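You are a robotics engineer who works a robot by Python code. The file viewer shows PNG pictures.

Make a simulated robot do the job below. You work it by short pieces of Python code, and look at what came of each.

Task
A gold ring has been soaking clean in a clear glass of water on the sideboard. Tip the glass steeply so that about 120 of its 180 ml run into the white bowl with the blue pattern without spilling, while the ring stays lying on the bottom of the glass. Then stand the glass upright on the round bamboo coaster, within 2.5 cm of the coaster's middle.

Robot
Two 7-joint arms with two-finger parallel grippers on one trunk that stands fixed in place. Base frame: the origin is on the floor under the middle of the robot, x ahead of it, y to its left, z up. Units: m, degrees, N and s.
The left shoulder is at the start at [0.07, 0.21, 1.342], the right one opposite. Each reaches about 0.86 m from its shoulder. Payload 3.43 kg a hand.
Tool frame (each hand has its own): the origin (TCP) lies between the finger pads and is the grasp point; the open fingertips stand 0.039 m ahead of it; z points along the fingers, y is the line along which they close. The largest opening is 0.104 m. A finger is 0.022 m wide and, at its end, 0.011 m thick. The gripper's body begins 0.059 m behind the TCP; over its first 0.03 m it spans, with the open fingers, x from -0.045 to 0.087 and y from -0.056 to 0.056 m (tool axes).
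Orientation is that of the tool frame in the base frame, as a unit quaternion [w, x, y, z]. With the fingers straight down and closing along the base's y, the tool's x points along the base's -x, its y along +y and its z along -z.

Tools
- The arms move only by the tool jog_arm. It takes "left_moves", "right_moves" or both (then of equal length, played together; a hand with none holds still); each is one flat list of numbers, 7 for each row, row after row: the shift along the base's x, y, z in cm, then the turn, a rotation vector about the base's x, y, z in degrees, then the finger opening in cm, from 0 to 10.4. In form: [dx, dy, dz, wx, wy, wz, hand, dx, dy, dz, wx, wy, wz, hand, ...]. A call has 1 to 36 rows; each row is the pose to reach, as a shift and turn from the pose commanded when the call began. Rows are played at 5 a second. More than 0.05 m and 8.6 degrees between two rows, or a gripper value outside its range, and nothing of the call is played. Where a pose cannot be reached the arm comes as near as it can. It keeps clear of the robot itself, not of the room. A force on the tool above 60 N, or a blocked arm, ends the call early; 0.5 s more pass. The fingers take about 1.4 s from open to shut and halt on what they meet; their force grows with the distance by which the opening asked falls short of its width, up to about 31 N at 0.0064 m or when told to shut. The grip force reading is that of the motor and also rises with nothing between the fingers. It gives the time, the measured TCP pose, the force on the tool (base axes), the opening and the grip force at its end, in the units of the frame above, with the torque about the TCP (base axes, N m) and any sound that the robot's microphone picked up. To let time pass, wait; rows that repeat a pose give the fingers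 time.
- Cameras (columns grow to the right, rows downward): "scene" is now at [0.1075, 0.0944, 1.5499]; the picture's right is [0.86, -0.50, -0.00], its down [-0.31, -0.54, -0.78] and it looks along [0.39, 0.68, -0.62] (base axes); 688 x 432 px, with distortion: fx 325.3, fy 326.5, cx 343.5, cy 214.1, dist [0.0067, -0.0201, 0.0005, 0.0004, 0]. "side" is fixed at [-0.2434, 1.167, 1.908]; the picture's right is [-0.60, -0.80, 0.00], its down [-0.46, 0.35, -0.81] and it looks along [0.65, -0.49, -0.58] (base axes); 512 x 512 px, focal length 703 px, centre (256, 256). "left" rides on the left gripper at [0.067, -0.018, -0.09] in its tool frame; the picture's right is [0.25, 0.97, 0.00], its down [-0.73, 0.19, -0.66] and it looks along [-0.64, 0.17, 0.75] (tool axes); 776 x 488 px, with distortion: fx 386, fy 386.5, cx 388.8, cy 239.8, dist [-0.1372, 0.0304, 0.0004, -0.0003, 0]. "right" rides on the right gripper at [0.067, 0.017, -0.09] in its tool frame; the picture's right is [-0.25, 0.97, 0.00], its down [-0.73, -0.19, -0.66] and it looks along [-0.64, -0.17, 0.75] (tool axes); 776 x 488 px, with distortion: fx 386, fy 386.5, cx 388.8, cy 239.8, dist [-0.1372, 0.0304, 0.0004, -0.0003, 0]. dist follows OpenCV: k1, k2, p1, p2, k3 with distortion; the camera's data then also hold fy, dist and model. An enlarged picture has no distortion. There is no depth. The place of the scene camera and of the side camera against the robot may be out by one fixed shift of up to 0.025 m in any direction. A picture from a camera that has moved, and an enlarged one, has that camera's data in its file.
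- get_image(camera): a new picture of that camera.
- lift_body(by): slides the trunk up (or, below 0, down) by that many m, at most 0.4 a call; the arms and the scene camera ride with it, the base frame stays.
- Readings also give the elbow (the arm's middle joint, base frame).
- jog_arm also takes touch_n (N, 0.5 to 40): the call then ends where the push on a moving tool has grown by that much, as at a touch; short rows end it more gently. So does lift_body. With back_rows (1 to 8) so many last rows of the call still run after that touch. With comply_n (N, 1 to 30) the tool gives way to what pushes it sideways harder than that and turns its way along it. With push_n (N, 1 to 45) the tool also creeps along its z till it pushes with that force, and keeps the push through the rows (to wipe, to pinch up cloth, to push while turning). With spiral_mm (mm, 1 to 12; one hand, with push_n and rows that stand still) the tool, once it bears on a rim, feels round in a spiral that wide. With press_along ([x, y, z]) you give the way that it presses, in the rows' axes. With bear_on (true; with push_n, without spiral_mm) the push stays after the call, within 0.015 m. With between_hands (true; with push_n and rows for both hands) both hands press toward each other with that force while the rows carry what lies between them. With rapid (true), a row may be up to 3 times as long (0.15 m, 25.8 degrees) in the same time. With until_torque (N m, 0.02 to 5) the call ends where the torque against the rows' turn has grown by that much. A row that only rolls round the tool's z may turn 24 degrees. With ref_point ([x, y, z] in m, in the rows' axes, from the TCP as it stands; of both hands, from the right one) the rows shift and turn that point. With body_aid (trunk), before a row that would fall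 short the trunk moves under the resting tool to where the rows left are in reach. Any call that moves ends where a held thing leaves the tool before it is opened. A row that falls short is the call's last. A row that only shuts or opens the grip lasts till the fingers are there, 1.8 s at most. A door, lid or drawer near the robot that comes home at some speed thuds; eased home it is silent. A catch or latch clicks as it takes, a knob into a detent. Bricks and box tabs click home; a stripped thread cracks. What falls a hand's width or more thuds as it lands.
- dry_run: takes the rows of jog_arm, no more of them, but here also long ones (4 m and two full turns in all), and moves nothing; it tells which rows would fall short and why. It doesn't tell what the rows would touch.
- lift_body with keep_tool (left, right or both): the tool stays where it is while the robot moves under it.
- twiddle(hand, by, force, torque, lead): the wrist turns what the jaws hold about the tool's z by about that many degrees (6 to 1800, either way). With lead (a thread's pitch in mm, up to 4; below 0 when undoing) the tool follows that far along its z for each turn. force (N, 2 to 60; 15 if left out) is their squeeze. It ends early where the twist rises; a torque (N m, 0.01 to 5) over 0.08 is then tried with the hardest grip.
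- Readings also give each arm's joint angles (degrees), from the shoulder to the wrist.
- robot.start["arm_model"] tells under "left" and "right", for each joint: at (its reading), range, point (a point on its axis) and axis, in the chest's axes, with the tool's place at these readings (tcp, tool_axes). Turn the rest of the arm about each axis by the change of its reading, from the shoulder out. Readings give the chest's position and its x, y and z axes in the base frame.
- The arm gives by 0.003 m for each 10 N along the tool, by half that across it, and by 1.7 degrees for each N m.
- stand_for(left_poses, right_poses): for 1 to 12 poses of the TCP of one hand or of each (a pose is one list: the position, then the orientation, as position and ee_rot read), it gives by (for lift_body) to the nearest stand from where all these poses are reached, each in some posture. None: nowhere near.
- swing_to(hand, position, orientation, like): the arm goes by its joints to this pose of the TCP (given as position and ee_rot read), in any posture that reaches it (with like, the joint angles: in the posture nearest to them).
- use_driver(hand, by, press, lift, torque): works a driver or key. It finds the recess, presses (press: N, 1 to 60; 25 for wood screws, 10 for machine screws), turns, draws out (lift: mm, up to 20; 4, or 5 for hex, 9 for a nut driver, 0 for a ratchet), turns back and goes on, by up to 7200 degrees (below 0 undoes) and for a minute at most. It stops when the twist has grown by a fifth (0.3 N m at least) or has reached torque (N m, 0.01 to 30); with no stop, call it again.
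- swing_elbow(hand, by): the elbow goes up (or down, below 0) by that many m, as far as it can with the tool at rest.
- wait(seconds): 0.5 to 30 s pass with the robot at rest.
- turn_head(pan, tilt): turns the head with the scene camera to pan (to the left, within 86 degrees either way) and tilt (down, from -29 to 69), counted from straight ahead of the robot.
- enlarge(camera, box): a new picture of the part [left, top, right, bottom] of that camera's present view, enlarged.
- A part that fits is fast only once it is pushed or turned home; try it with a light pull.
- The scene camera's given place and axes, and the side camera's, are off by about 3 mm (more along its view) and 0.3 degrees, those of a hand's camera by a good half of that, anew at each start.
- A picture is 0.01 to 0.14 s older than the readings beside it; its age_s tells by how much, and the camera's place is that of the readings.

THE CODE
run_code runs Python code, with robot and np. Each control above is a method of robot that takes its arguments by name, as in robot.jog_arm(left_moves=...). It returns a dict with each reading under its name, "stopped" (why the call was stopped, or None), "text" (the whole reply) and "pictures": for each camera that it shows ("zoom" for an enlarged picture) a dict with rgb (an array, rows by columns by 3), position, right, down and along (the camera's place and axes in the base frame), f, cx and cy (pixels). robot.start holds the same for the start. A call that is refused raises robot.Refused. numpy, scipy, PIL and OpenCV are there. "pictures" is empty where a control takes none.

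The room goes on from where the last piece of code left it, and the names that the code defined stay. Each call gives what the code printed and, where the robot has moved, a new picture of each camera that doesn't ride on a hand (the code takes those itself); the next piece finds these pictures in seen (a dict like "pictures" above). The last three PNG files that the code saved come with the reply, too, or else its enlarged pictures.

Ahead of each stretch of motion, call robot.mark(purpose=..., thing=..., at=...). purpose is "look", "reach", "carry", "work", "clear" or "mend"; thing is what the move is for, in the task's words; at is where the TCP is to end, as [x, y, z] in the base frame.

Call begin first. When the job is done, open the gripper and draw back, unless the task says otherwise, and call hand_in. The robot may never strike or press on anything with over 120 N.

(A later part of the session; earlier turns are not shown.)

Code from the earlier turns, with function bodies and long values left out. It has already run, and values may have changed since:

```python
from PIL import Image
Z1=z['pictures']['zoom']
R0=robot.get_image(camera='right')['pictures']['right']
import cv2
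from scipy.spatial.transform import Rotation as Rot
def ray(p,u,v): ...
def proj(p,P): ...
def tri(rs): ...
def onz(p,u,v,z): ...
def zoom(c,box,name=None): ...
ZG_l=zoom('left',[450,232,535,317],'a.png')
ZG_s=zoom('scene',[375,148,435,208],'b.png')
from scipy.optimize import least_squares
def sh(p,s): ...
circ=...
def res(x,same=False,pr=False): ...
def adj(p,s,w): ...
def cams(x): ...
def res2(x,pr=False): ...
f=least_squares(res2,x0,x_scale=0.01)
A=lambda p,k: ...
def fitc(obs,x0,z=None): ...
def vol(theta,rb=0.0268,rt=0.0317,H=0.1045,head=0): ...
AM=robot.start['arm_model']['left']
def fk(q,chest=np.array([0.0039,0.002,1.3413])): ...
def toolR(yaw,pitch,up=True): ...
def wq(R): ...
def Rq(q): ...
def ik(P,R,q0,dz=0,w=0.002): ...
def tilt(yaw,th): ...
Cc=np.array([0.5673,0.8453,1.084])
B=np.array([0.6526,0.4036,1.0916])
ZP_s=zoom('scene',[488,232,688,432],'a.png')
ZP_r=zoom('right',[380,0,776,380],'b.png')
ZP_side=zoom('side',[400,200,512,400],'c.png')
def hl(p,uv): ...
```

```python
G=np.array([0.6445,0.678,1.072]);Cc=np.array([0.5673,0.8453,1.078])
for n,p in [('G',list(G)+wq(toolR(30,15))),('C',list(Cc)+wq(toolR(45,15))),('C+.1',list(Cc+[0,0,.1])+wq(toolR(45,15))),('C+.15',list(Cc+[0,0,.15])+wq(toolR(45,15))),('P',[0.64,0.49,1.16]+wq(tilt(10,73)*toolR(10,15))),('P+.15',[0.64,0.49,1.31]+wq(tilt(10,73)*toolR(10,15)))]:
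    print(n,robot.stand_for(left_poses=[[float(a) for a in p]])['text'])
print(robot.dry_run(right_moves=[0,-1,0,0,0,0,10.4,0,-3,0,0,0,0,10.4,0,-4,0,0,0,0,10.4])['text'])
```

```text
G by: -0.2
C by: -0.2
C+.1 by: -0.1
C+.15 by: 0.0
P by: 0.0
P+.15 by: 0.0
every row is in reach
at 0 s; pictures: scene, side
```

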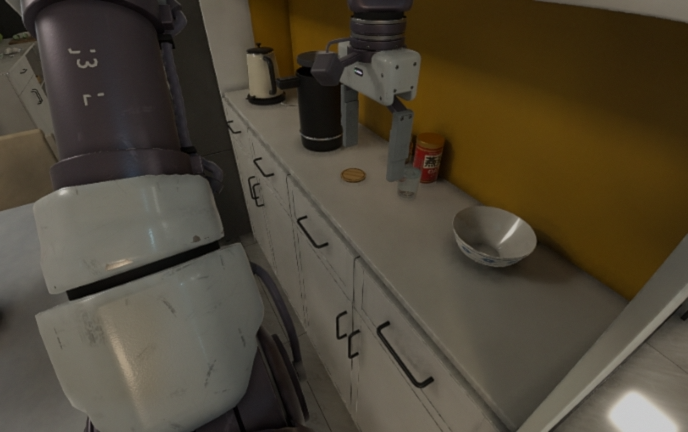

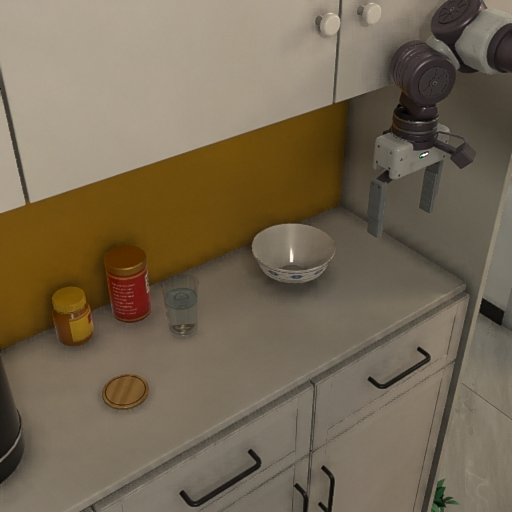

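```python
def rows(poses,P0,R0_,g):
    out=[]
    gs=g if hasattr(g,'__len__') else [g]*len(poses)
    for (P,R),gg in zip(poses,gs):
        out+=list((np.array(P)-P0)*100)+list((R*R0_.inv()).as_rotvec(degrees=True))+[gg]
    return [float(a) for a in out]
def steps(poses,P0,R0_):
    ps=[(P0,R0_)]+list(poses)
    return max(np.linalg.norm(a[0]-b[0]) for a,b in zip(ps,ps[1:])),max(np.degrees((a[1]*b[1].inv()).magnitude()) for a,b in zip(ps,ps[1:]))
def trap(t,a=0.25):
    t=float(np.clip(t,0,1));v=1/(1-a)
    return v*t*t/(2*a) if t<a else (1-v*(1-t)**2/(2*a) if t>1-a else v*(t-a/2))
def sm(t): t=float(np.clip(t,0,1));return t*t*(3-2*t)
def bez(pts,s):
    pts=[np.array(p,float) for p in pts]
    while len(pts)>1: pts=[a*(1-s)+b*s for a,b in zip(pts,pts[1:])]
    return pts[0]
def hd(y): return np.array([np.cos(np.radians(y)),np.sin(np.radians(y)),0])
YG,PIT=28,15
def reach_path(Ps,Rs,off,n=27):
    pre=G-0.105*hd(YG)+[0,0,0.028+off]
    ps=[]
    for i in range(1,n+1):
        s=trap(i/n,0.2)
        R=toolR(YG,90-(90-PIT)*s)*Rot.from_rotvec([0,0,-(180-YG)*(1-s)],degrees=True)
        ps.append((bez([Ps,Ps+[0.04,0.08,0],pre-0.07*hd(YG)+[0,0,0.03],pre],s),R))
    return ps
Ps=np.array(robot.start['left_position']);Rs=Rq(robot.start['left_ee_rot'])
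for off in(0.15,0.18):
  for YP in(5,15):
    rp=reach_path(Ps,Rs,off);o=np.array([0,0,off])
    d=hd(YP-90);PP=B-0.09*d;PP[2]=1.16
    path=rp[2::3]+[(G+o,toolR(YG,PIT)),(G+o+[0,-0.03,0.08],toolR(YG,PIT)),(PP+o-0.04*d,toolR(YP,PIT)),(PP+o,tilt(YP,45)*toolR(YP,PIT)),(PP+o,tilt(YP,78)*toolR(YP,PIT)),(PP+o-0.04*d,toolR(YP,PIT)),(Cc+o+[0,0,.04],toolR(45,PIT)),(Cc+o,toolR(45,PIT)),(Cc+o-0.12*hd(45)+[0,0,.04],toolR(45,PIT))]
    print(off,YP,steps(rp,Ps,Rs),robot.dry_run(left_moves=rows(path,Ps,Rs,10.4))['text'])
q=np.array(AM['at'])
for P,R in reach_path(Ps-[0,0,.17],Rs,0):
    q,e,pts=ik(P,R,q,-0.17);print(np.round(P,3),round(e,2),np.round(q),np.round(pts[3],2),np.round(pts[4],2),np.round(pts[5],2))
```

```text
0.15 5 (np.float64(0.01528141564932466), np.float64(7.846085473349094)) left hand would fall short: row 13, 14, 15 (row 13: joint 1, 7 at its end (1 is at the shoulder); short by 0.011 m and 70.0 degrees; another posture of the arm reaches the last pose; with body_aid the robot looks for a place from which the rows are in reach)
0.15 15 (np.float64(0.01528141564932466), np.float64(7.846085473349094)) left hand would fall short: row 13, 14, 15 (row 13: joint 1, 7 at its end (1 is at the shoulder); short by 0.011 m and 79.0 degrees; another posture of the arm reaches the last pose; with body_aid the robot looks for a place from which the rows are in reach)
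0.18 5 (np.float64(0.014451301501909302), np.float64(7.846085473349094)) left hand would fall short: row 13, 14, 15 (row 13: joint 1, 7 at its end (1 is at the shoulder); short by 0.011 m and 68.0 degrees; another posture of the arm reaches the last pose; with body_aid the robot looks for a place from which the rows are in reach)
0.18 15 (np.float64(0.014451301501909302), np.float64(7.846085473349094)) left hand would fall short: row 13, 14, 15 (row 13: joint 1, 7 at its end (1 is at the shoulder); short by 0.011 m and 77.0 degrees; another posture of the arm reaches the last pose; with body_aid the robot looks for a place from which the rows are in reach)
[0.35  0.449 1.195] 0.0 [ -1. 141.   7. 104. -78.  50. 113.] [0.1  0.43 1.45] [0.33 0.39 1.44] [0.35 0.45 1.39]
[0.352 0.452 1.195] 0.0 [ -0. 141.   6. 104. -77.  49. 111.] [0.1  0.43 1.45] [0.32 0.4  1.44] [0.35 0.45 1.39]
[0.355 0.457 1.195] 0.0 [  0. 140.   6. 104. -77.  47. 108.] [0.1  0.43 1.45] [0.32 0.4  1.44] [0.35 0.45 1.39]
[0.359 0.464 1.195] 0.0 [  1. 139.   5. 105. -75.  45. 104.] [0.09 0.44 1.44] [0.32 0.4  1.44] [0.34 0.46 1.39]
[0.365 0.473 1.193] 0.0 [  2. 139.   4. 105. -73.  42.  99.] [0.09 0.44 1.44] [0.31 0.41 1.44] [0.34 0.46 1.39]
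[0.372 0.483 1.191] 0.0 [  4. 138.   3. 106. -71.  39.  93.] [0.08 0.45 1.44] [0.31 0.42 1.44] [0.34 0.46 1.39]
[0.38  0.494 1.188] 0.0 [  5. 136.   2. 106. -69.  35.  86.] [0.08 0.45 1.43] [0.3  0.42 1.43] [0.33 0.47 1.38]
[0.389 0.504 1.185] 0.0 [  6. 135.   1. 107. -67.  31.  80.] [0.07 0.46 1.43] [0.3  0.43 1.43] [0.33 0.47 1.37]
[0.398 0.514 1.181] 0.0 [  6. 134.  -1. 107. -65.  27.  74.] [0.07 0.46 1.42] [0.3  0.44 1.42] [0.33 0.48 1.37]
[0.407 0.524 1.177] 0.0 [  7. 133.  -2. 108. -62.  22.  67.] [0.07 0.47 1.42] [0.29 0.45 1.41] [0.33 0.48 1.36]
[0.417 0.533 1.172] 0.0 [  8. 132.  -3. 109. -60.  18.  60.] [0.07 0.48 1.41] [0.29 0.45 1.4 ] [0.33 0.49 1.35]
[0.427 0.542 1.167] 0.0 [  8. 130.  -5. 109. -57.  14.  53.] [0.07 0.48 1.4 ] [0.29 0.46 1.39] [0.33 0.49 1.34]
[0.437 0.551 1.162] 0.0 [  8. 129.  -6. 110. -55.   9.  46.] [0.07 0.49 1.39] [0.29 0.47 1.38] [0.33 0.5  1.32]
[0.448 0.56  1.156] 0.0 [  8. 127.  -8. 110. -52.   4.  38.] [0.07 0.49 1.39] [0.29 0.47 1.37] [0.34 0.5  1.31]
[0.459 0.568 1.15 ] 0.0 [  8. 126.  -9. 110. -49.  -0.  30.] [0.07 0.5  1.38] [0.29 0.48 1.35] [0.34 0.5  1.3 ]
[0.469 0.576 1.145] 0.0 [  8. 124. -11. 110. -45.  -5.  22.] [0.07 0.5  1.37] [0.3  0.49 1.34] [0.34 0.51 1.28]
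[0.48  0.584 1.139] 0.0 [  7. 123. -13. 110. -42. -10.  14.] [0.08 0.51 1.36] [0.3  0.5  1.32] [0.35 0.51 1.27]
[0.49  0.591 1.133] 0.0 [  6. 121. -14. 110. -38. -14.   5.] [0.08 0.52 1.35] [0.3  0.5  1.31] [0.35 0.52 1.25]
[0.501 0.598 1.127] 0.0 [  5. 120. -15. 109. -33. -18.  -4.] [0.08 0.52 1.34] [0.3  0.51 1.29] [0.35 0.52 1.24]
[0.511 0.605 1.121] 0.0 [  4. 118. -17. 109. -28. -22. -14.] [0.09 0.53 1.34] [0.3  0.52 1.27] [0.36 0.52 1.22]
[0.521 0.611 1.116] 0.0 [  2. 117. -18. 108. -23. -26. -24.] [0.09 0.53 1.33] [0.31 0.52 1.26] [0.36 0.53 1.2 ]
[0.531 0.617 1.111] 0.0 [ -0. 115. -19. 107. -17. -29. -34.] [0.1  0.53 1.32] [0.31 0.53 1.24] [0.37 0.53 1.19]
[0.539 0.621 1.107] 0.0 [ -3. 114. -19. 106. -11. -32. -42.] [0.11 0.54 1.31] [0.31 0.54 1.22] [0.37 0.53 1.18]
[0.544 0.625 1.104] 0.0 [ -5. 114. -19. 105.  -6. -33. -49.] [0.11 0.54 1.3 ] [0.31 0.54 1.21] [0.38 0.54 1.16]
[0.549 0.627 1.102] 0.0 [ -7. 113. -19. 104.  -3. -34. -54.] [0.11 0.54 1.3 ] [0.32 0.54 1.2 ] [0.38 0.54 1.16]
[0.551 0.628 1.1  ] 0.0 [ -8. 113. -18. 104.  -1. -35. -57.] [0.12 0.54 1.3 ] [0.32 0.55 1.19] [0.38 0.54 1.15]
[0.552 0.629 1.1  ] 0.0 [ -9. 113. -18. 104.  -0. -35. -58.] [0.12 0.54 1.29] [0.32 0.55 1.19] [0.38 0.54 1.15]
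at 0 s; pictures: scene, side
```

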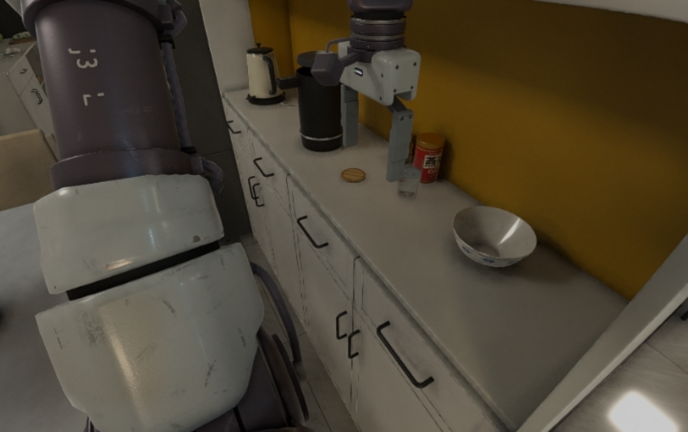

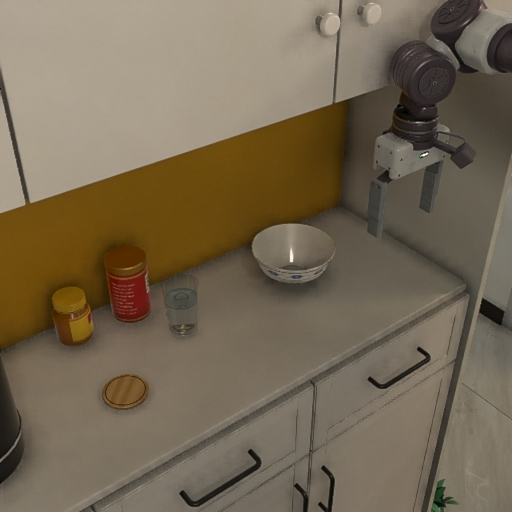

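```python
def rows(poses,P0,R0_,g):
    out=[];prev=np.zeros(3)
    gs=g if hasattr(g,'__len__') else [g]*len(poses)
    for (P,R),gg in zip(poses,gs):
        w=(R*R0_.inv()).as_rotvec(degrees=True);n=np.linalg.norm(w)
        if n>90:
            w2=w-360*w/n
            if np.linalg.norm(w2-prev)<np.linalg.norm(w-prev): w=w2
        prev=w
        out+=list((np.array(P)-P0)*100)+list(w)+[gg]
    return [float(a) for a in out]
for off in(0.15,0.18):
  for YP in(5,15):
    rp=reach_path(Ps,Rs,off);o=np.array([0,0,off])
    d=hd(YP-90);PP=B-0.09*d;PP[2]=1.16
    path=rp[2::3]+[(G+o,toolR(YG,PIT)),(G+o+[0,-0.03,0.08],toolR(YG,PIT)),(PP+o-0.04*d,toolR(YP,PIT)),(PP+o,tilt(YP,45)*toolR(YP,PIT)),(PP+o,tilt(YP,78)*toolR(YP,PIT)),(PP+o-0.04*d,toolR(YP,PIT)),(Cc+o+[0,0,.04],toolR(45,PIT)),(Cc+o,toolR(45,PIT)),(Cc+o-0.12*hd(45)+[0,0,.04],toolR(45,PIT))]
    print(off,YP,robot.dry_run(left_moves=rows(path,Ps,Rs,10.4))['text'])
    q=np.array(AM['at']);last=(Ps,Rs)
    for j,(P,R) in enumerate(path):
        for s in np.linspace(0.125,1,8):
            q,e,pts=ik(last[0]+(P-last[0])*s-o,Rot.from_rotvec((R*last[1].inv()).as_rotvec()*s)*last[1],q,-off)
        last=(P,R)
        if j>8 and off==0.15: print('  ',round(e,2),np.round(q),np.round(pts[3],2),np.round(pts[4],2))
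```

```text
0.15 5 every row is in reach
   0.0 [-52. 119.   9.  74.   7. -25. -48.] [0.23 0.52 1.28] [0.41 0.58 1.16]
   0.0 [-36. 121.   7.  82.  -5. -25. -48.] [0.2  0.51 1.33] [0.41 0.55 1.24]
   0.0 [-27. 118.   3.  95.   5. -15. -62.] [0.17 0.52 1.33] [0.38 0.53 1.24]
   0.0 [-32. 132.  -2. 105.   8. -40. -91.] [0.22 0.47 1.38] [0.4  0.46 1.24]
   0.0 [ -38.  142.  -11.  106.   21.  -53. -118.] [0.26 0.43 1.39] [0.4  0.45 1.22]
   0.0 [-27. 119.   2.  95.   7. -15. -61.] [0.17 0.52 1.33] [0.38 0.53 1.24]
   0.0 [-52. 115.   8.  51.  -2. -12. -42.] [0.21 0.53 1.26] [0.38 0.67 1.2 ]
   0.0 [-61. 115.  10.  49.   2. -14. -39.] [0.22 0.53 1.24] [0.38 0.67 1.16]
   0.0 [ -5. 115. -33.  92.  -2. -34. -46.] [0.11 0.54 1.33] [0.29 0.61 1.21]
0.15 15 every row is in reach
   0.0 [-52. 119.   9.  74.   7. -25. -48.] [0.23 0.52 1.28] [0.41 0.58 1.16]
   0.0 [-36. 121.   7.  82.  -5. -25. -48.] [0.2  0.51 1.33] [0.41 0.55 1.24]
   0.0 [-23. 119.   2. 104.  -4. -30. -56.] [0.16 0.52 1.34] [0.37 0.49 1.25]
   0.0 [-32. 138.   1. 109. -11. -50. -72.] [0.24 0.45 1.4 ] [0.41 0.41 1.26]
   0.0 [-38. 147.  -3. 110. -14. -62. -89.] [0.28 0.4  1.41] [0.42 0.39 1.24]
   0.0 [-23. 117.   4. 104.  -5. -30. -56.] [0.16 0.52 1.33] [0.37 0.49 1.25]
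   0.0 [-52. 115.  10.  51.  -3. -12. -44.] [0.21 0.53 1.26] [0.37 0.67 1.2 ]
   0.0 [-61. 114.  12.  49.   1. -14. -41.] [0.22 0.53 1.24] [0.37 0.67 1.16]
   0.0 [ -3. 114. -32.  92.  -3. -34. -48.] [0.1  0.54 1.32] [0.29 0.61 1.21]
0.18 5 every row is in reach
0.18 15 every row is in reach
at 0 s; pictures: scene, side
```

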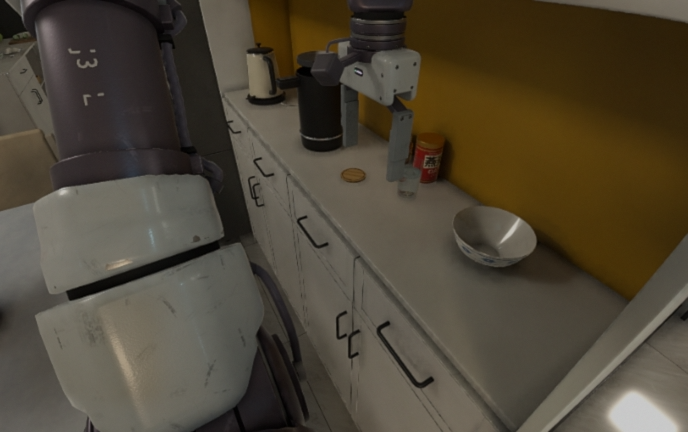

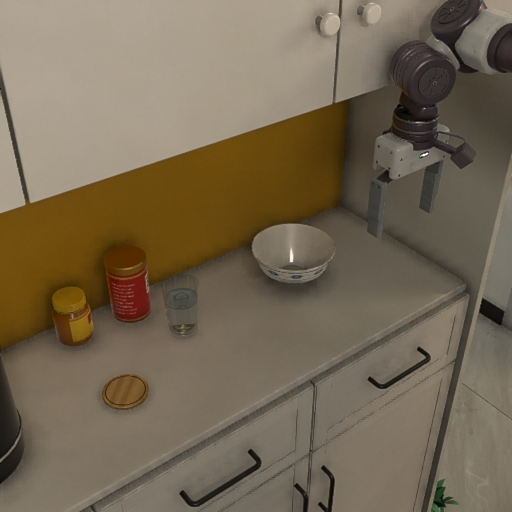

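```python
def show(r):
    print({k:r[k] for k in r if k in('t','stopped','left_position','left_ee_rot','left_wrist_force','left_ft_torque','left_width','left_grasp_force','left_joint angles','left_elbow','right_position','right_wrist_force','chest position') or 'sound' in k})
robot.mark(purpose='clear',thing='side panel of the sideboard',at=[0.445,0.005,1.372])
r=robot.jog_arm(right_moves=[0,-1,0,0,0,0,10.4,0,-2.6,0,0,0,0,10.4,0,-3.5,0,0,0,0,10.4]);show(r)
assert not r['stopped']
robot.mark(purpose='reach',thing='glass of water',at=[float(a) for a in G])
r=robot.lift_body(by=-0.17);show(r)
assert not r['stopped']
Pc=np.array(r['left_position']);Rc=Rq(r['left_ee_rot'])
rp=reach_path(Pc,Rc,0,n=26);print(steps(rp,Pc,Rc))
print(robot.dry_run(left_moves=rows(rp,Pc,Rc,10.4))['text'])
r=robot.jog_arm(left_moves=rows(rp,Pc,Rc,10.4));show(r)
Pc,Rc=rp[-1]
print(Pc,np.round((Rq(r['left_ee_rot'])*Rc.inv()).as_rotvec(degrees=True),2))
L1=robot.get_image(camera='left')['pictures']['left'];Image.fromarray(L1['rgb']).save('a.png')
```

```text
{'stopped': None, 't': 2.0, 'left_position': [0.35, 0.4477, 1.3654], 'left_ee_rot': [-0.001, 0.001, 1.0, -0.001], 'left_wrist_force': [0.0, 0.0, -0.4], 'left_ft_torque': [0.0, 0.03, 0.01], 'left_width': 0.1041, 'left_grasp_force': 0.0, 'left_joint angles': [-0.2, 141.0, 6.8, 104.6, -78.5, 50.4, 113.4], 'left_elbow': [0.0998, 0.4297, 1.6197], 'right_position': [0.4428, 0.0014, 1.3729], 'right_wrist_force': [0.3, -0.5, 0.3], 'chest position': [0.0037, 0.0017, 1.3413]}
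{'stopped': None, 't': 4.6, 'left_position': [0.3487, 0.4485, 1.1965], 'left_ee_rot': [-0.001, 0.001, 1.0, -0.001], 'left_wrist_force': [0.0, 0.2, 0.7], 'left_ft_torque': [0.03, 0.04, -0.02], 'left_width': 0.1041, 'left_grasp_force': 0.0, 'left_joint angles': [-0.2, 141.0, 6.9, 104.4, -78.7, 50.4, 113.2], 'left_elbow': [0.1007, 0.4297, 1.4523], 'right_position': [0.4429, 0.0022, 1.2031], 'right_wrist_force': [0.0, 0.2, -0.7], 'chest position': [0.0021, 0.0019, 1.1726]}
(np.float64(0.01530776625455633), np.float64(8.147779307087845))
every row is in reach
{'stopped': None, 't': 11.0, 'left_position': [0.5504, 0.6272, 1.1009], 'left_ee_rot': [-0.144, 0.77, 0.194, 0.59], 'left_wrist_force': [-0.7, -0.7, 0.2], 'left_ft_torque': [-0.03, 0.02, 0.0], 'left_width': 0.1041, 'left_grasp_force': 0.0, 'left_joint angles': [-6.8, 113.5, -19.5, 105.3, -1.1, -36.1, -56.6], 'left_elbow': [0.1148, 0.5402, 1.2995], 'right_position': [0.4416, 0.0009, 1.2024], 'right_wrist_force': [-0.6, -0.7, 0.7], 'chest position': [0.0025, 0.0027, 1.1719]}
[0.5517905  0.62870549 1.1       ] [-0.45 -0.03 -0.03]
at 11 s; pictures: scene, side, a.png
```

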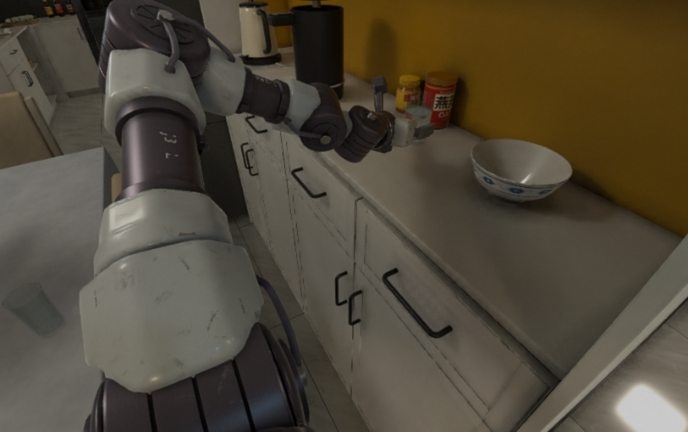

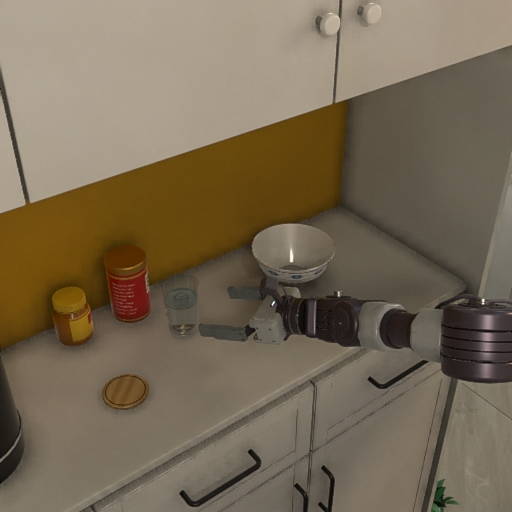

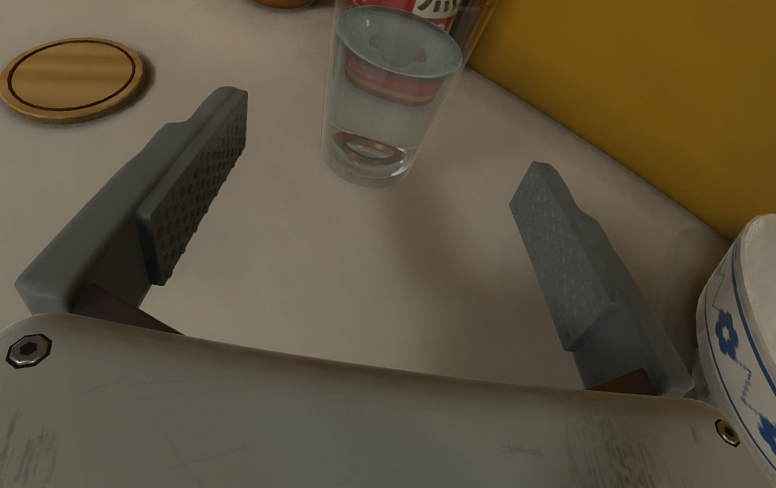

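```python
def circle(c,r,ax=np.array([0,0,1.]),n=48):
    ax=np.array(ax,float);u=np.cross(ax,[1,0.3,0.1]);u/=np.linalg.norm(u);v=np.cross(ax,u)
    t=np.linspace(0,2*np.pi,n,endpoint=False)
    return np.array(c)+r*(np.outer(np.cos(t),u)+np.outer(np.sin(t),v))
def overlay(p,sets,name,gain=1.4):
    im=np.clip(p['rgb']*gain,0,255).astype(np.uint8).copy()
    cols=[(255,0,0),(0,255,0),(0,255,255),(255,0,255),(255,255,0),(0,0,255)]
    for i,S in enumerate(sets):
        for u,v in proj(p,S):
            if abs(u)<5000 and abs(v)<5000: cv2.circle(im,(int(round(u)),int(round(v))),1,cols[i%6],-1)
    Image.fromarray(im).save(name)
ZG2=zoom('left',[290,0,490,200]);ZC2=zoom('left',[0,20,165,140])
sets=[circle([0.6445,0.678,1.0195],0.0286),circle([0.6445,0.678,1.0962],0.0301),circle([0.6445,0.678,1.1297],0.0333),circle([0.5673,0.8452,1.0248],0.0338),circle(B,0.0858,n=100)]
overlay(ZG2,sets,'a.png');overlay(ZC2,sets,'b.png');overlay(L1,sets,'c.png')
```

```text
at 11 s; pictures: a.png, b.png, c.png
```

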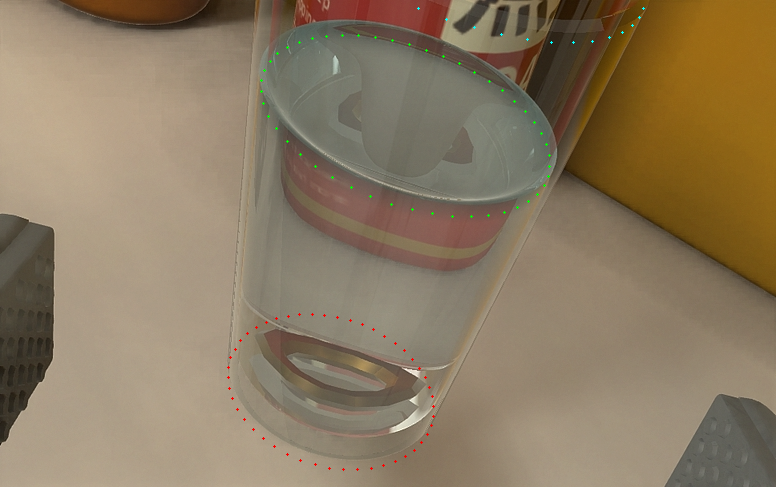

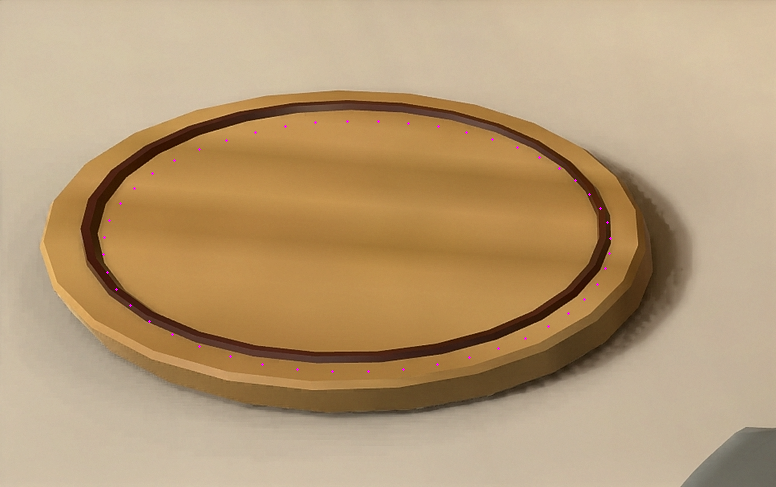

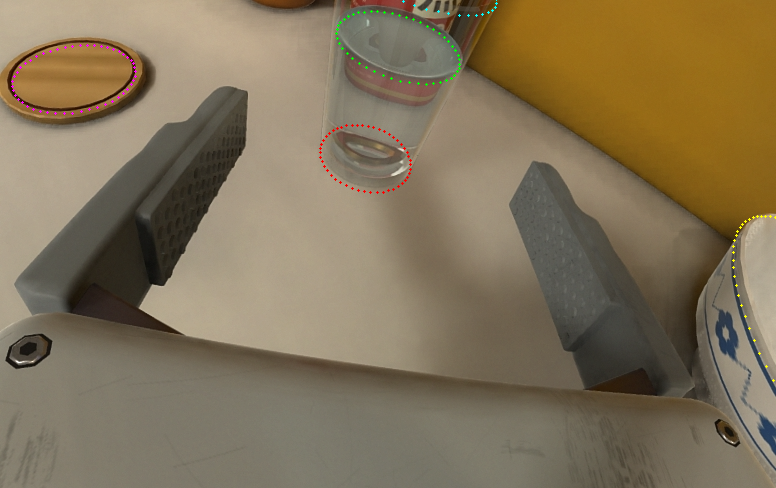

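```python
circ['water'].append((ZG2,'l1',[(261,70),(275,38),(315,21),(375,22),(450,43),(515,85),(557,155),(540,188),(480,203),(400,191),(330,160),(280,115)]))
circ['coaster'].append((ZC2,'l1',[(90,235),(110,185),(190,131),(350,105),(500,125),(580,170),(604,225),(560,295),(480,337),(340,357),(200,337),(115,290)]))
circ['bowl'].append((L1,'l1',[(733,255),(740,232),(757,215),(774,214),(738,300),(755,345),(773,378)]))
circ['grim'].append((ZG2,'l1',[(520,25),(580,31),(630,19)]))
circ['foot']=[(Z1,'side',[(205,428),(230,448),(275,456),(320,443),(348,415)]),(ZG_l,'l',[(238,125),(270,88),(330,66),(390,69),(430,92)]),(ZG_s,'s',[(288,348),(310,370),(355,380),(400,372),(427,352)]),(ZG2,'l1',[(231,385),(255,420),(300,448),(355,460),(405,451),(430,425)])]
names=list(circ)
Rrel=Rq(r['left_ee_rot'])*Rs.inv()
def cams(x):
    return {'side':(x[0:3]+x[3:6],x[6:9]),'s':(x[0:3]+x[9:12],x[12:15]),'l':(x[15:18],x[18:21]),'l1':(Rrel.apply(x[15:18]),Rrel.apply(x[18:21]))}
f=least_squares(res2,np.r_[f.x[:37],0.6445,0.678,1.02,0.0286],x_scale=0.01)
print(f.cost,np.round(f.x[:21].reshape(-1,3),4))
for i,n in enumerate(names):print(n,np.round(f.x[21+4*i:25+4*i],4))
res2(f.x,True);CAL=cams(f.x);FX=f.x.copy()
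ZG3=zoom('scene',[390,80,450,140],'a.png')
```

```text
33.91921534306775 [[-0.0015  0.0074  0.0091]
 [-0.0002  0.0002 -0.0003]
 [ 0.0049  0.001   0.0008]
 [ 0.0001  0.0001  0.0007]
 [ 0.0037  0.0007  0.0051]
 [ 0.001  -0.0004 -0.0013]
 [-0.001  -0.0028  0.0006]]
bowl [0.6545 0.4043 1.0904 0.0862]
coaster [0.5676 0.8465 1.0254 0.0339]
water [0.6454 0.6791 1.0968 0.0303]
grim [0.644  0.6802 1.1298 0.0337]
foot [0.6455 0.6792 1.0206 0.0287]
side [ 0.2  0.3 -0.2]
side [ 0.  -0.1  0.1]
s [ 1.  -0.4  0.4]
s [0.1 0.3 0.5]
bowl side [-0.8 -1.   0.8  0.5 -0.8 -0.7  0.2 -0.  -0.9  0.1 -1.  -1. ]
bowl l [-0.2 -1.  -0.   1.4  0.5 -1.6  0.1  0.   0.4  1.2  0.6 -0.7]
bowl s [-0.5  0.   0.6  1.4 -1.3  1.2  0.5 -0.6 -0.9  1.4  1.  -0.2]
bowl l1 [-0.1 -1.9 -0.6  0.4  1.8  1.4  0.2]
coaster side [ 0.1 -0.3 -0.4 -0.1 -0.4 -0.  -0.4 -0.6 -0.2 -0.2]
coaster s [-0.1  0.1  0.4 -0.1  0.2  0.2  0.3 -0.3]
coaster l [ 0.4  0.3  0.  -0.2  0.   0.5  0. ]
coaster l1 [-0.  -0.2 -0.  -0.5  0.5  0.6 -0.1 -0.7 -0.   0.2  0.4  0.4]
water side [-0.1 -0.7 -0.4 -0.8 -0.6  0.4  0.3 -0.1]
water l [-0.1  0.7  0.8 -0.2  0.4  0.1 -0.1 -0.2]
water s [-0.1 -1.  -0.6  0.7  1.3 -0.3 -1.2]
water l1 [ 0.1  0.6  0.8  0.4  0.6 -0.2  0.5  0.7 -0.2 -0.5 -0.4 -0.5]
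grim side [ 0.  -0.2  0.7 -0.3  0.1]
grim l [-0.9  0.1  1.1  0.9 -0.7 -0.8]
grim s [-0.3 -0.4 -0.2]
grim l1 [-0.2  0.5  0.8]
foot side [-0.   0.1  0.3 -0.3 -0.7]
foot l [ 0.5  0.9  0.2 -0.1 -0.1]
foot s [-0.7  1.  -0.2 -1.6  0.1]
foot l1 [ 0.2 -0.  -0.3 -0.   0.6  0. ]
at 11 s; pictures: a.png
```

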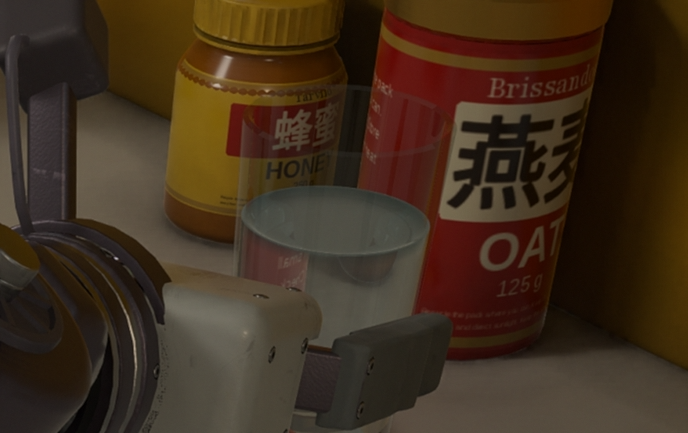

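```python
G=np.array([0.6453,0.6792,1.073]);B=np.array([0.6545,0.4043,1.091]);CO=np.array([0.5676,0.8465,1.0254])
robot.mark(purpose='reach',thing='glass of water',at=[float(a) for a in G])
Pc=np.array(r['left_position']);Rc=Rq(r['left_ee_rot'])
n=8
ap=[(bez([Pc,Pc+0.04*hd(YG)-[0,0,0.02],G-0.03*hd(YG),G],sm(i/n)),toolR(YG,PIT)) for i in range(1,n+1)]
ap+=[ap[-1]]
r=robot.jog_arm(left_moves=rows(ap,Pc,Rc,[10.4]*5+[10,9.4,8.8]+[5.0]));show(r)
rG=r
print(np.round((Rq(r['left_ee_rot'])*toolR(YG,PIT).inv()).as_rotvec(degrees=True),2))
L2=robot.get_image(camera='left')['pictures']['left'];Image.fromarray(L2['rgb']).save('a.png')
Z2=zoom('side',[130,250,230,350],'b.png');Z2s=zoom('scene',[390,85,450,145],'c.png')
```

```text
{'stopped': None, 't': 13.8, 'left_position': [0.6468, 0.6807, 1.0708], 'left_ee_rot': [-0.148, 0.771, 0.192, 0.59], 'left_wrist_force': [0.3, -0.2, 0.5], 'left_ft_torque': [0.01, -0.03, 0.01], 'left_width': 0.0636, 'left_grasp_force': 30.7, 'left_joint angles': [-46.7, 118.4, 8.5, 76.1, 3.7, -23.8, -49.9], 'left_elbow': [0.2196, 0.5206, 1.2699], 'right_position': [0.4419, 0.001, 1.2023], 'right_wrist_force': [0.1, 0.0, -1.2], 'chest position': [0.0046, 0.0029, 1.171]}
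[0.02 0.16 0.04]
at 14 s; pictures: scene, side, a.png, b.png, c.png
```

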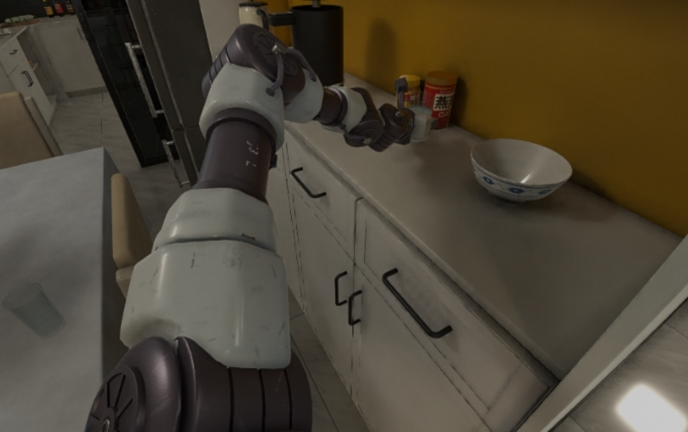

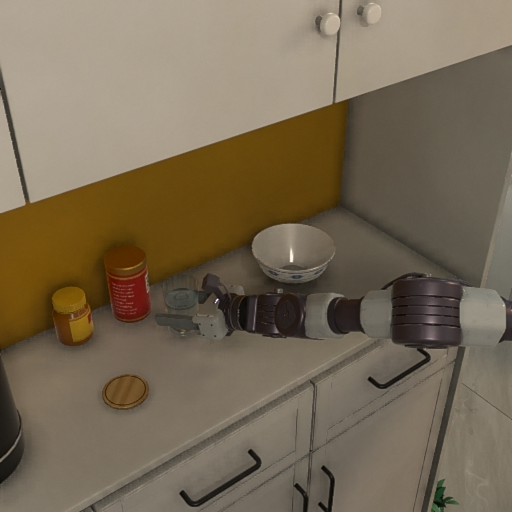

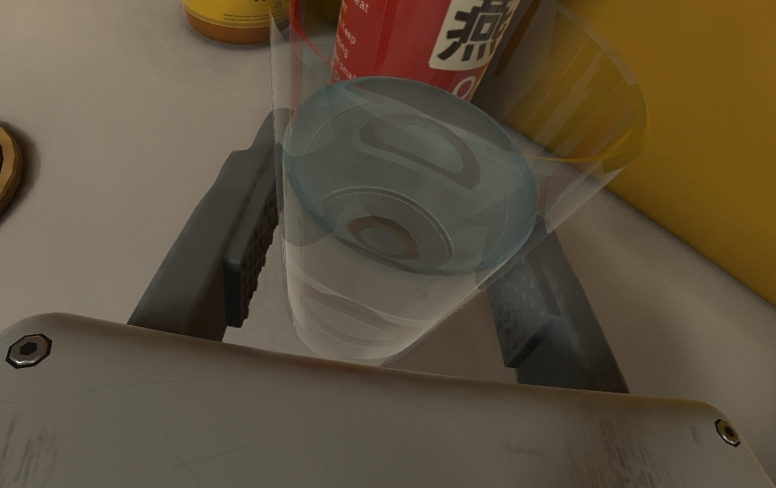

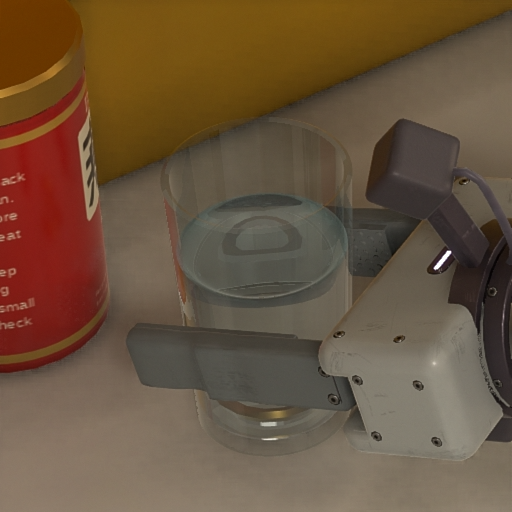

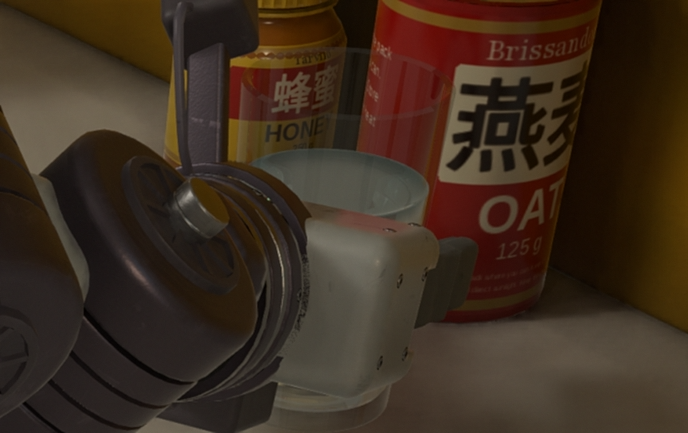

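```python
PG=np.array(rG['left_position']);RG=Rq(rG['left_ee_rot']);F0=np.array([0.6453,0.6792,1.020])
tl=lambda P:RG.inv().apply(np.array(P)-PG)
LIP=tl(F0+[0,0,0.11]+0.0335*hd(YG-90))
glass_pts=np.vstack([tl(circle(F0+[0,0,h],0.0287+0.005*h/0.11,n=36)) for h in np.linspace(0,0.11,23)])
def box(x,y,z,st=0.005):
    g=np.meshgrid(*[np.linspace(a,b,int(abs(b-a)/st)+2) for a,b in(x,y,z)]);return np.stack([a.ravel() for a in g],1)
hand_pts=np.vstack([box((-.012,.012),(.032,.052),(-.06,.055)),box((-.012,.012),(-.052,-.032),(-.06,.055)),box((-.045,.045),(-.06,.06),(-.13,-.059)),box((.045,.1),(-.045,.01),(-.13,-.059)),box((-.055,.055),(-.055,.055),(-.25,-.13),0.01)])
def Rp(yaw,th): return tilt(yaw,th)*Rot.from_rotvec([0,0,yaw-YG],degrees=True)*RG
def clear(P,R):
    o=[]
    for S in(glass_pts,hand_pts):
        W=R.apply(S)+P;rr=np.linalg.norm(W[:,:2]-B[:2],axis=1)
        o.append(round(float(np.hypot(np.maximum(rr-0.0865,0)*(W[:,2]<B[2])+(rr-0.0865)*(W[:,2]>=B[2]),np.maximum(W[:,2]-B[2],0)).min()),3))
    return o
YP=8;dP=hd(YP-90)
def pour_pose(th,s,z,yaw=YP):
    R=Rp(yaw,th);L=B+s*dP;L[2]=z
    return L-R.apply(LIP),R
for th in(30,40,47,55,63,72,76):
    print(th,[(s,[z for z in np.arange(1.11,1.22,0.002).round(3) if min(clear(*pour_pose(th,s,z)))>=0.013][0]) for s in(-0.06,-0.04,-0.03,-0.02,0)])
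```

```text
30 [(-0.06, np.float64(1.182)), (-0.04, np.float64(1.192)), (-0.03, np.float64(1.198)), (-0.02, np.float64(1.196)), (0, np.float64(1.19))]
40 [(-0.06, np.float64(1.17)), (-0.04, np.float64(1.178)), (-0.03, np.float64(1.186)), (-0.02, np.float64(1.188)), (0, np.float64(1.186))]
47 [(-0.06, np.float64(1.158)), (-0.04, np.float64(1.17)), (-0.03, np.float64(1.174)), (-0.02, np.float64(1.18)), (0, np.float64(1.182))]
55 [(-0.06, np.float64(1.148)), (-0.04, np.float64(1.16)), (-0.03, np.float64(1.164)), (-0.02, np.float64(1.168)), (0, np.float64(1.176))]
63 [(-0.06, np.float64(1.14)), (-0.04, np.float64(1.15)), (-0.03, np.float64(1.154)), (-0.02, np.float64(1.158)), (0, np.float64(1.164))]
72 [(-0.06, np.float64(1.136)), (-0.04, np.float64(1.142)), (-0.03, np.float64(1.144)), (-0.02, np.float64(1.146)), (0, np.float64(1.152))]
76 [(-0.06, np.float64(1.134)), (-0.04, np.float64(1.138)), (-0.03, np.float64(1.14)), (-0.02, np.float64(1.142)), (0, np.float64(1.146))]
at 14 s; pictures: none, as the robot has not moved
```

```python
def pp(th):
    return pour_pose(th,np.interp(th,[38,47,55,63,72,78],[-.036,-.031,-.028,-.026,-.024,-.023]),np.interp(th,[38,47,55,63,72,78],[1.186,1.176,1.166,1.157,1.147,1.141]))
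Pe,Re=pp(38)
n=20;cp=[]
for i in range(1,n+1):
    t=i/n;s=sm(t)
    cp.append((bez([PG,PG+[0,0,0.085],Pe+[0,0.07,0.005],Pe],s),Rp(YG+(YP-YG)*sm((t-0.15)/0.75),38*sm((t-0.45)/0.55))))
print(steps(cp,PG,RG),[clear(*p) for p in cp])
test=cp[3::4]+[pp(55),pp(78),pp(38),(Pe+[0,0.06,0],Rp(YP,0)),(CO+[0,0,0.08],Rp(42,0)),(CO+[0,0,0.048],Rp(42,0))]
dr=robot.dry_run(left_moves=rows(test,PG,RG,5.0))['text'];print(dr)
assert 'every row' in dr and min(min(clear(*p)) for p in cp)>0.011
robot.mark(purpose='carry',thing='glass of water, to the white bowl',at=[float(a) for a in Pe])
r=robot.jog_arm(left_moves=rows(cp,PG,RG,5.0));show(r)
print(Pe,np.round((Rq(r['left_ee_rot'])*Re.inv()).as_rotvec(degrees=True),2))
def gsets(r):
    P=np.array(r['left_position']);R=Rq(r['left_ee_rot'])
    return [R.apply(tl(circle(F0,0.0287)))+P,R.apply(tl(circle(F0+[0,0,.11],0.0337)))+P,circle(B,0.086,n=80)]
L3=robot.get_image(camera='left')['pictures']['left'];overlay(L3,gsets(r),'a.png')
Z3=zoom('side',[215,165,345,295]);overlay(A(Z3,'side'),gsets(r),'b.png')
Z3s=zoom('scene',[440,85,580,205]);overlay(A(Z3s,'s'),gsets(r),'c.png',2)
```

```text
(np.float64(0.01733201282196893), np.float64(5.3611311388366065)) [[0.157, 0.101], [0.157, 0.101], [0.156, 0.1], [0.154, 0.099], [0.151, 0.097], [0.145, 0.094], [0.137, 0.089], [0.126, 0.083], [0.113, 0.075], [0.099, 0.066], [0.085, 0.058], [0.072, 0.05], [0.06, 0.042], [0.049, 0.035], [0.041, 0.029], [0.034, 0.024], [0.029, 0.02], [0.026, 0.017], [0.024, 0.015], [0.023, 0.014]]
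every row is in reach
{'stopped': None, 't': 18.3, 'left_position': [0.6424, 0.5015, 1.1619], 'left_ee_rot': [-0.298, 0.762, -0.147, 0.556], 'left_wrist_force': [-0.5, -0.4, -3.0], 'left_ft_torque': [-0.02, 0.02, -0.03], 'left_width': 0.0636, 'left_grasp_force': 30.9, 'left_joint angles': [-26.5, 132.2, -1.2, 105.3, -0.1, -37.5, -81.1], 'left_elbow': [0.2023, 0.4733, 1.3698], 'right_position': [0.4418, 0.0014, 1.2023], 'right_wrist_force': [0.5, -0.2, 0.4], 'chest position': [0.0047, 0.0027, 1.171]}
[0.64268423 0.50294987 1.16035626] [ 0.04 -0.03 -0.24]
at 19 s; pictures: scene, side, a.png, b.png, c.png
```

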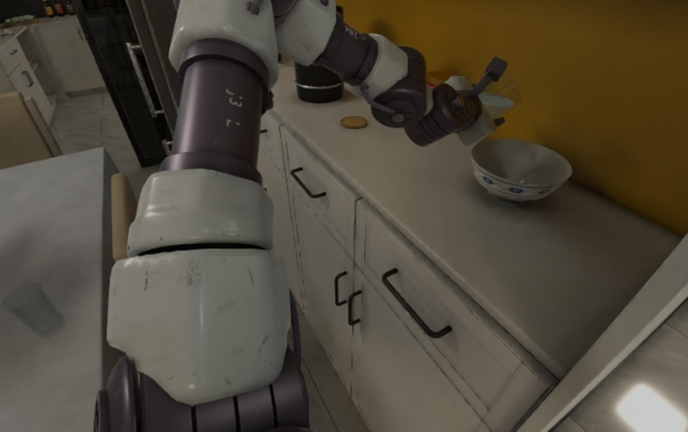

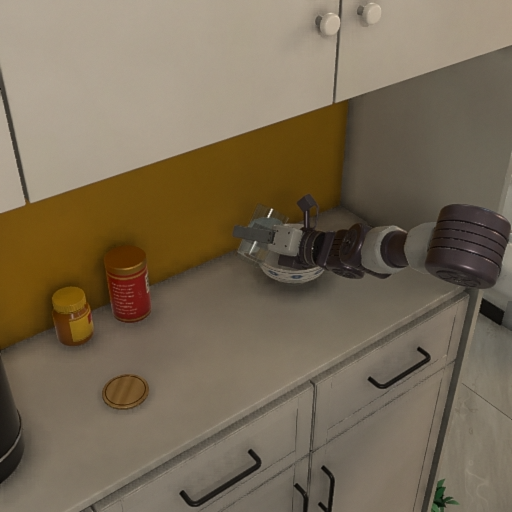

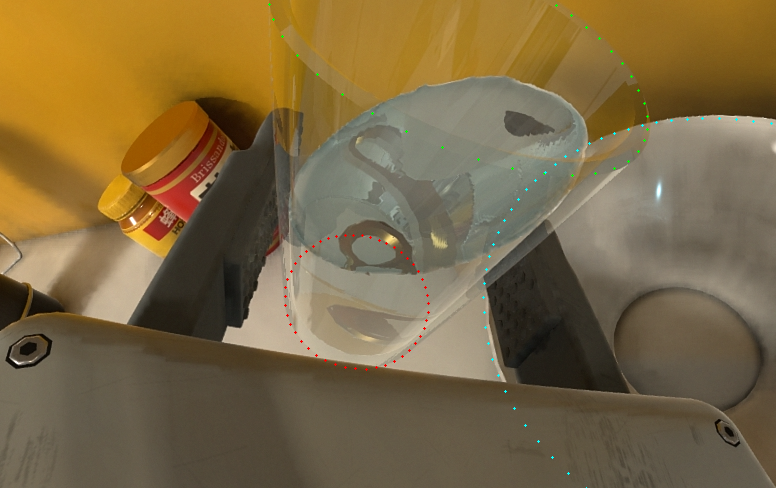

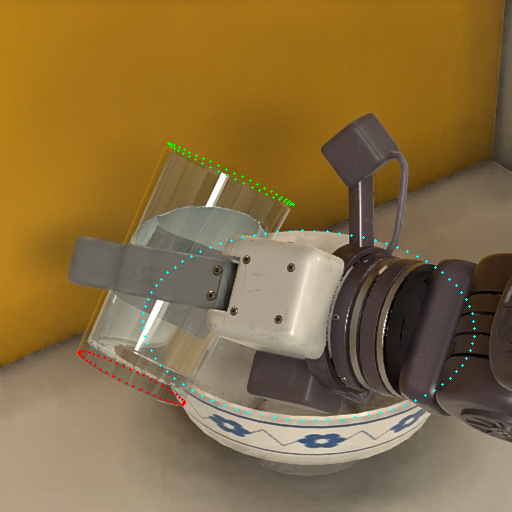

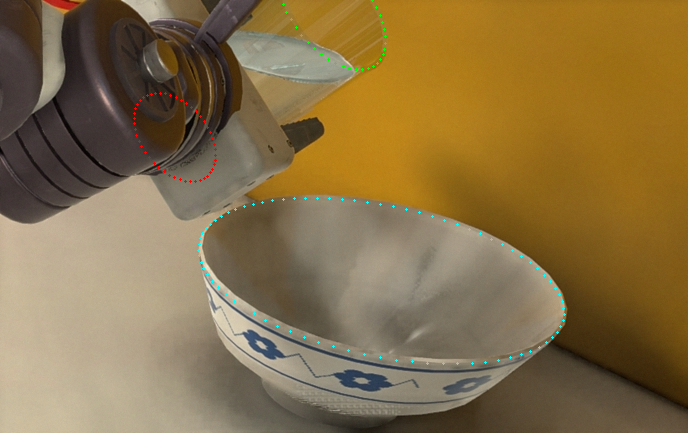

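```python
V=lambda t,head=0:vol(t,0.0271,0.0318,0.103,head)
print([(t,round(V(t),1)) for t in(46,47,70,71,71.5,72,73)])
from scipy.interpolate import PchipInterpolator
ths=PchipInterpolator([-1,0,1,4,9,15,21,25,27,28],[38,38,39.3,46.5,54.5,61.7,67.6,70.7,71.3,71.3])(np.arange(1,28))
ths=list(ths)+[71.3]*4
print(np.round(ths,1))
Pc=np.array(r['left_position']);Rc=Rq(r['left_ee_rot'])
pr=[pp(t) for t in ths]
print(min(min(clear(*p)) for p in pr))
dr=robot.dry_run(left_moves=rows(pr,Pc,Rc,5.0))['text'];print(dr);assert 'every row' in dr
robot.mark(purpose='work',thing='pour about 120 ml from the glass into the white bowl',at=[float(a) for a in pr[-1][0]])
r=robot.jog_arm(left_moves=rows(pr,Pc,Rc,5.0));print(r['text'])
def tiltof(r): return np.degrees(np.arccos((Rq(r['left_ee_rot'])*RG.inv()).apply([0,0,1])[2]))
print('tilt',tiltof(r))
L4=robot.get_image(camera='left')['pictures']['left'];overlay(L4,gsets(r),'a.png')
Z4=zoom('side',[215,175,345,305]);overlay(A(Z4,'side'),gsets(r),'b.png')
Z4s=zoom('scene',[440,85,580,205]);overlay(A(Z4s,'s'),gsets(r),'c.png',2)
```

```text
[(46, np.float64(183.6)), (47, np.float64(180.4)), (70, np.float64(67.1)), (71, np.float64(61.7)), (71.5, np.float64(59.0)), (72, np.float64(56.3)), (73, np.float64(51.1))]
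[39.3 41.4 44.1 46.5 48.4 50.1 51.6 53.1 54.5 55.8 57.1 58.3 59.5 60.6
 61.7 62.8 63.8 64.8 65.8 66.7 67.6 68.5 69.4 70.1 70.7 71.1 71.3 71.3
 71.3 71.3 71.3]
0.014
every row is in reach
t: 27.7
left_position: [0.6435, 0.4963, 1.1619]
left_ee_rot: [-0.497, 0.667, -0.308, 0.462]
left_wrist_force: [0.0, 0.3, -2.5]
left_mean force: [-0.2, 0.28, -2.49]
left_ft_torque: [-0.03, -0.04, 0.04]
left_width: 0.0636
left_grasp_force: 31.1
left_joint angles: [-31.5, 133.4, 0.8, 107.5, 2.9, -51.7, -113.5]
left_elbow: [0.2226, 0.4682, 1.3644]
right_position: [0.442, 0.0011, 1.2022]
right_ee_rot: [-0.001, 0.0, 1.0, -0.001]
right_wrist_force: [-1.2, -0.1, -0.7]
right_mean force: [0.09, 0.12, -0.19]
right_ft_torque: [0.0, -0.01, -0.05]
right_width: 0.104
right_grasp_force: 0.1
right_joint angles: [155.4, -0.6, -129.8, 94.0, -43.1, 62.5, -172.2]
right_elbow: [0.2378, -0.185, 1.4863]
left joints allow a turn about the tool's z of: [70.0, -320.0]
trunk travel left (down, up): [-0.667, 0.273]
chest position: [0.0048, 0.0025, 1.171]
chest axes: [[1.0, 0.0, -0.0037], [0.0, 1.0, -0.0022], [0.0037, 0.0022, 1.0]]
head pan, tilt: [59.8, 38.3]
tilt 71.240070023642
at 28 s; pictures: scene, side, a.png, b.png, c.png
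```

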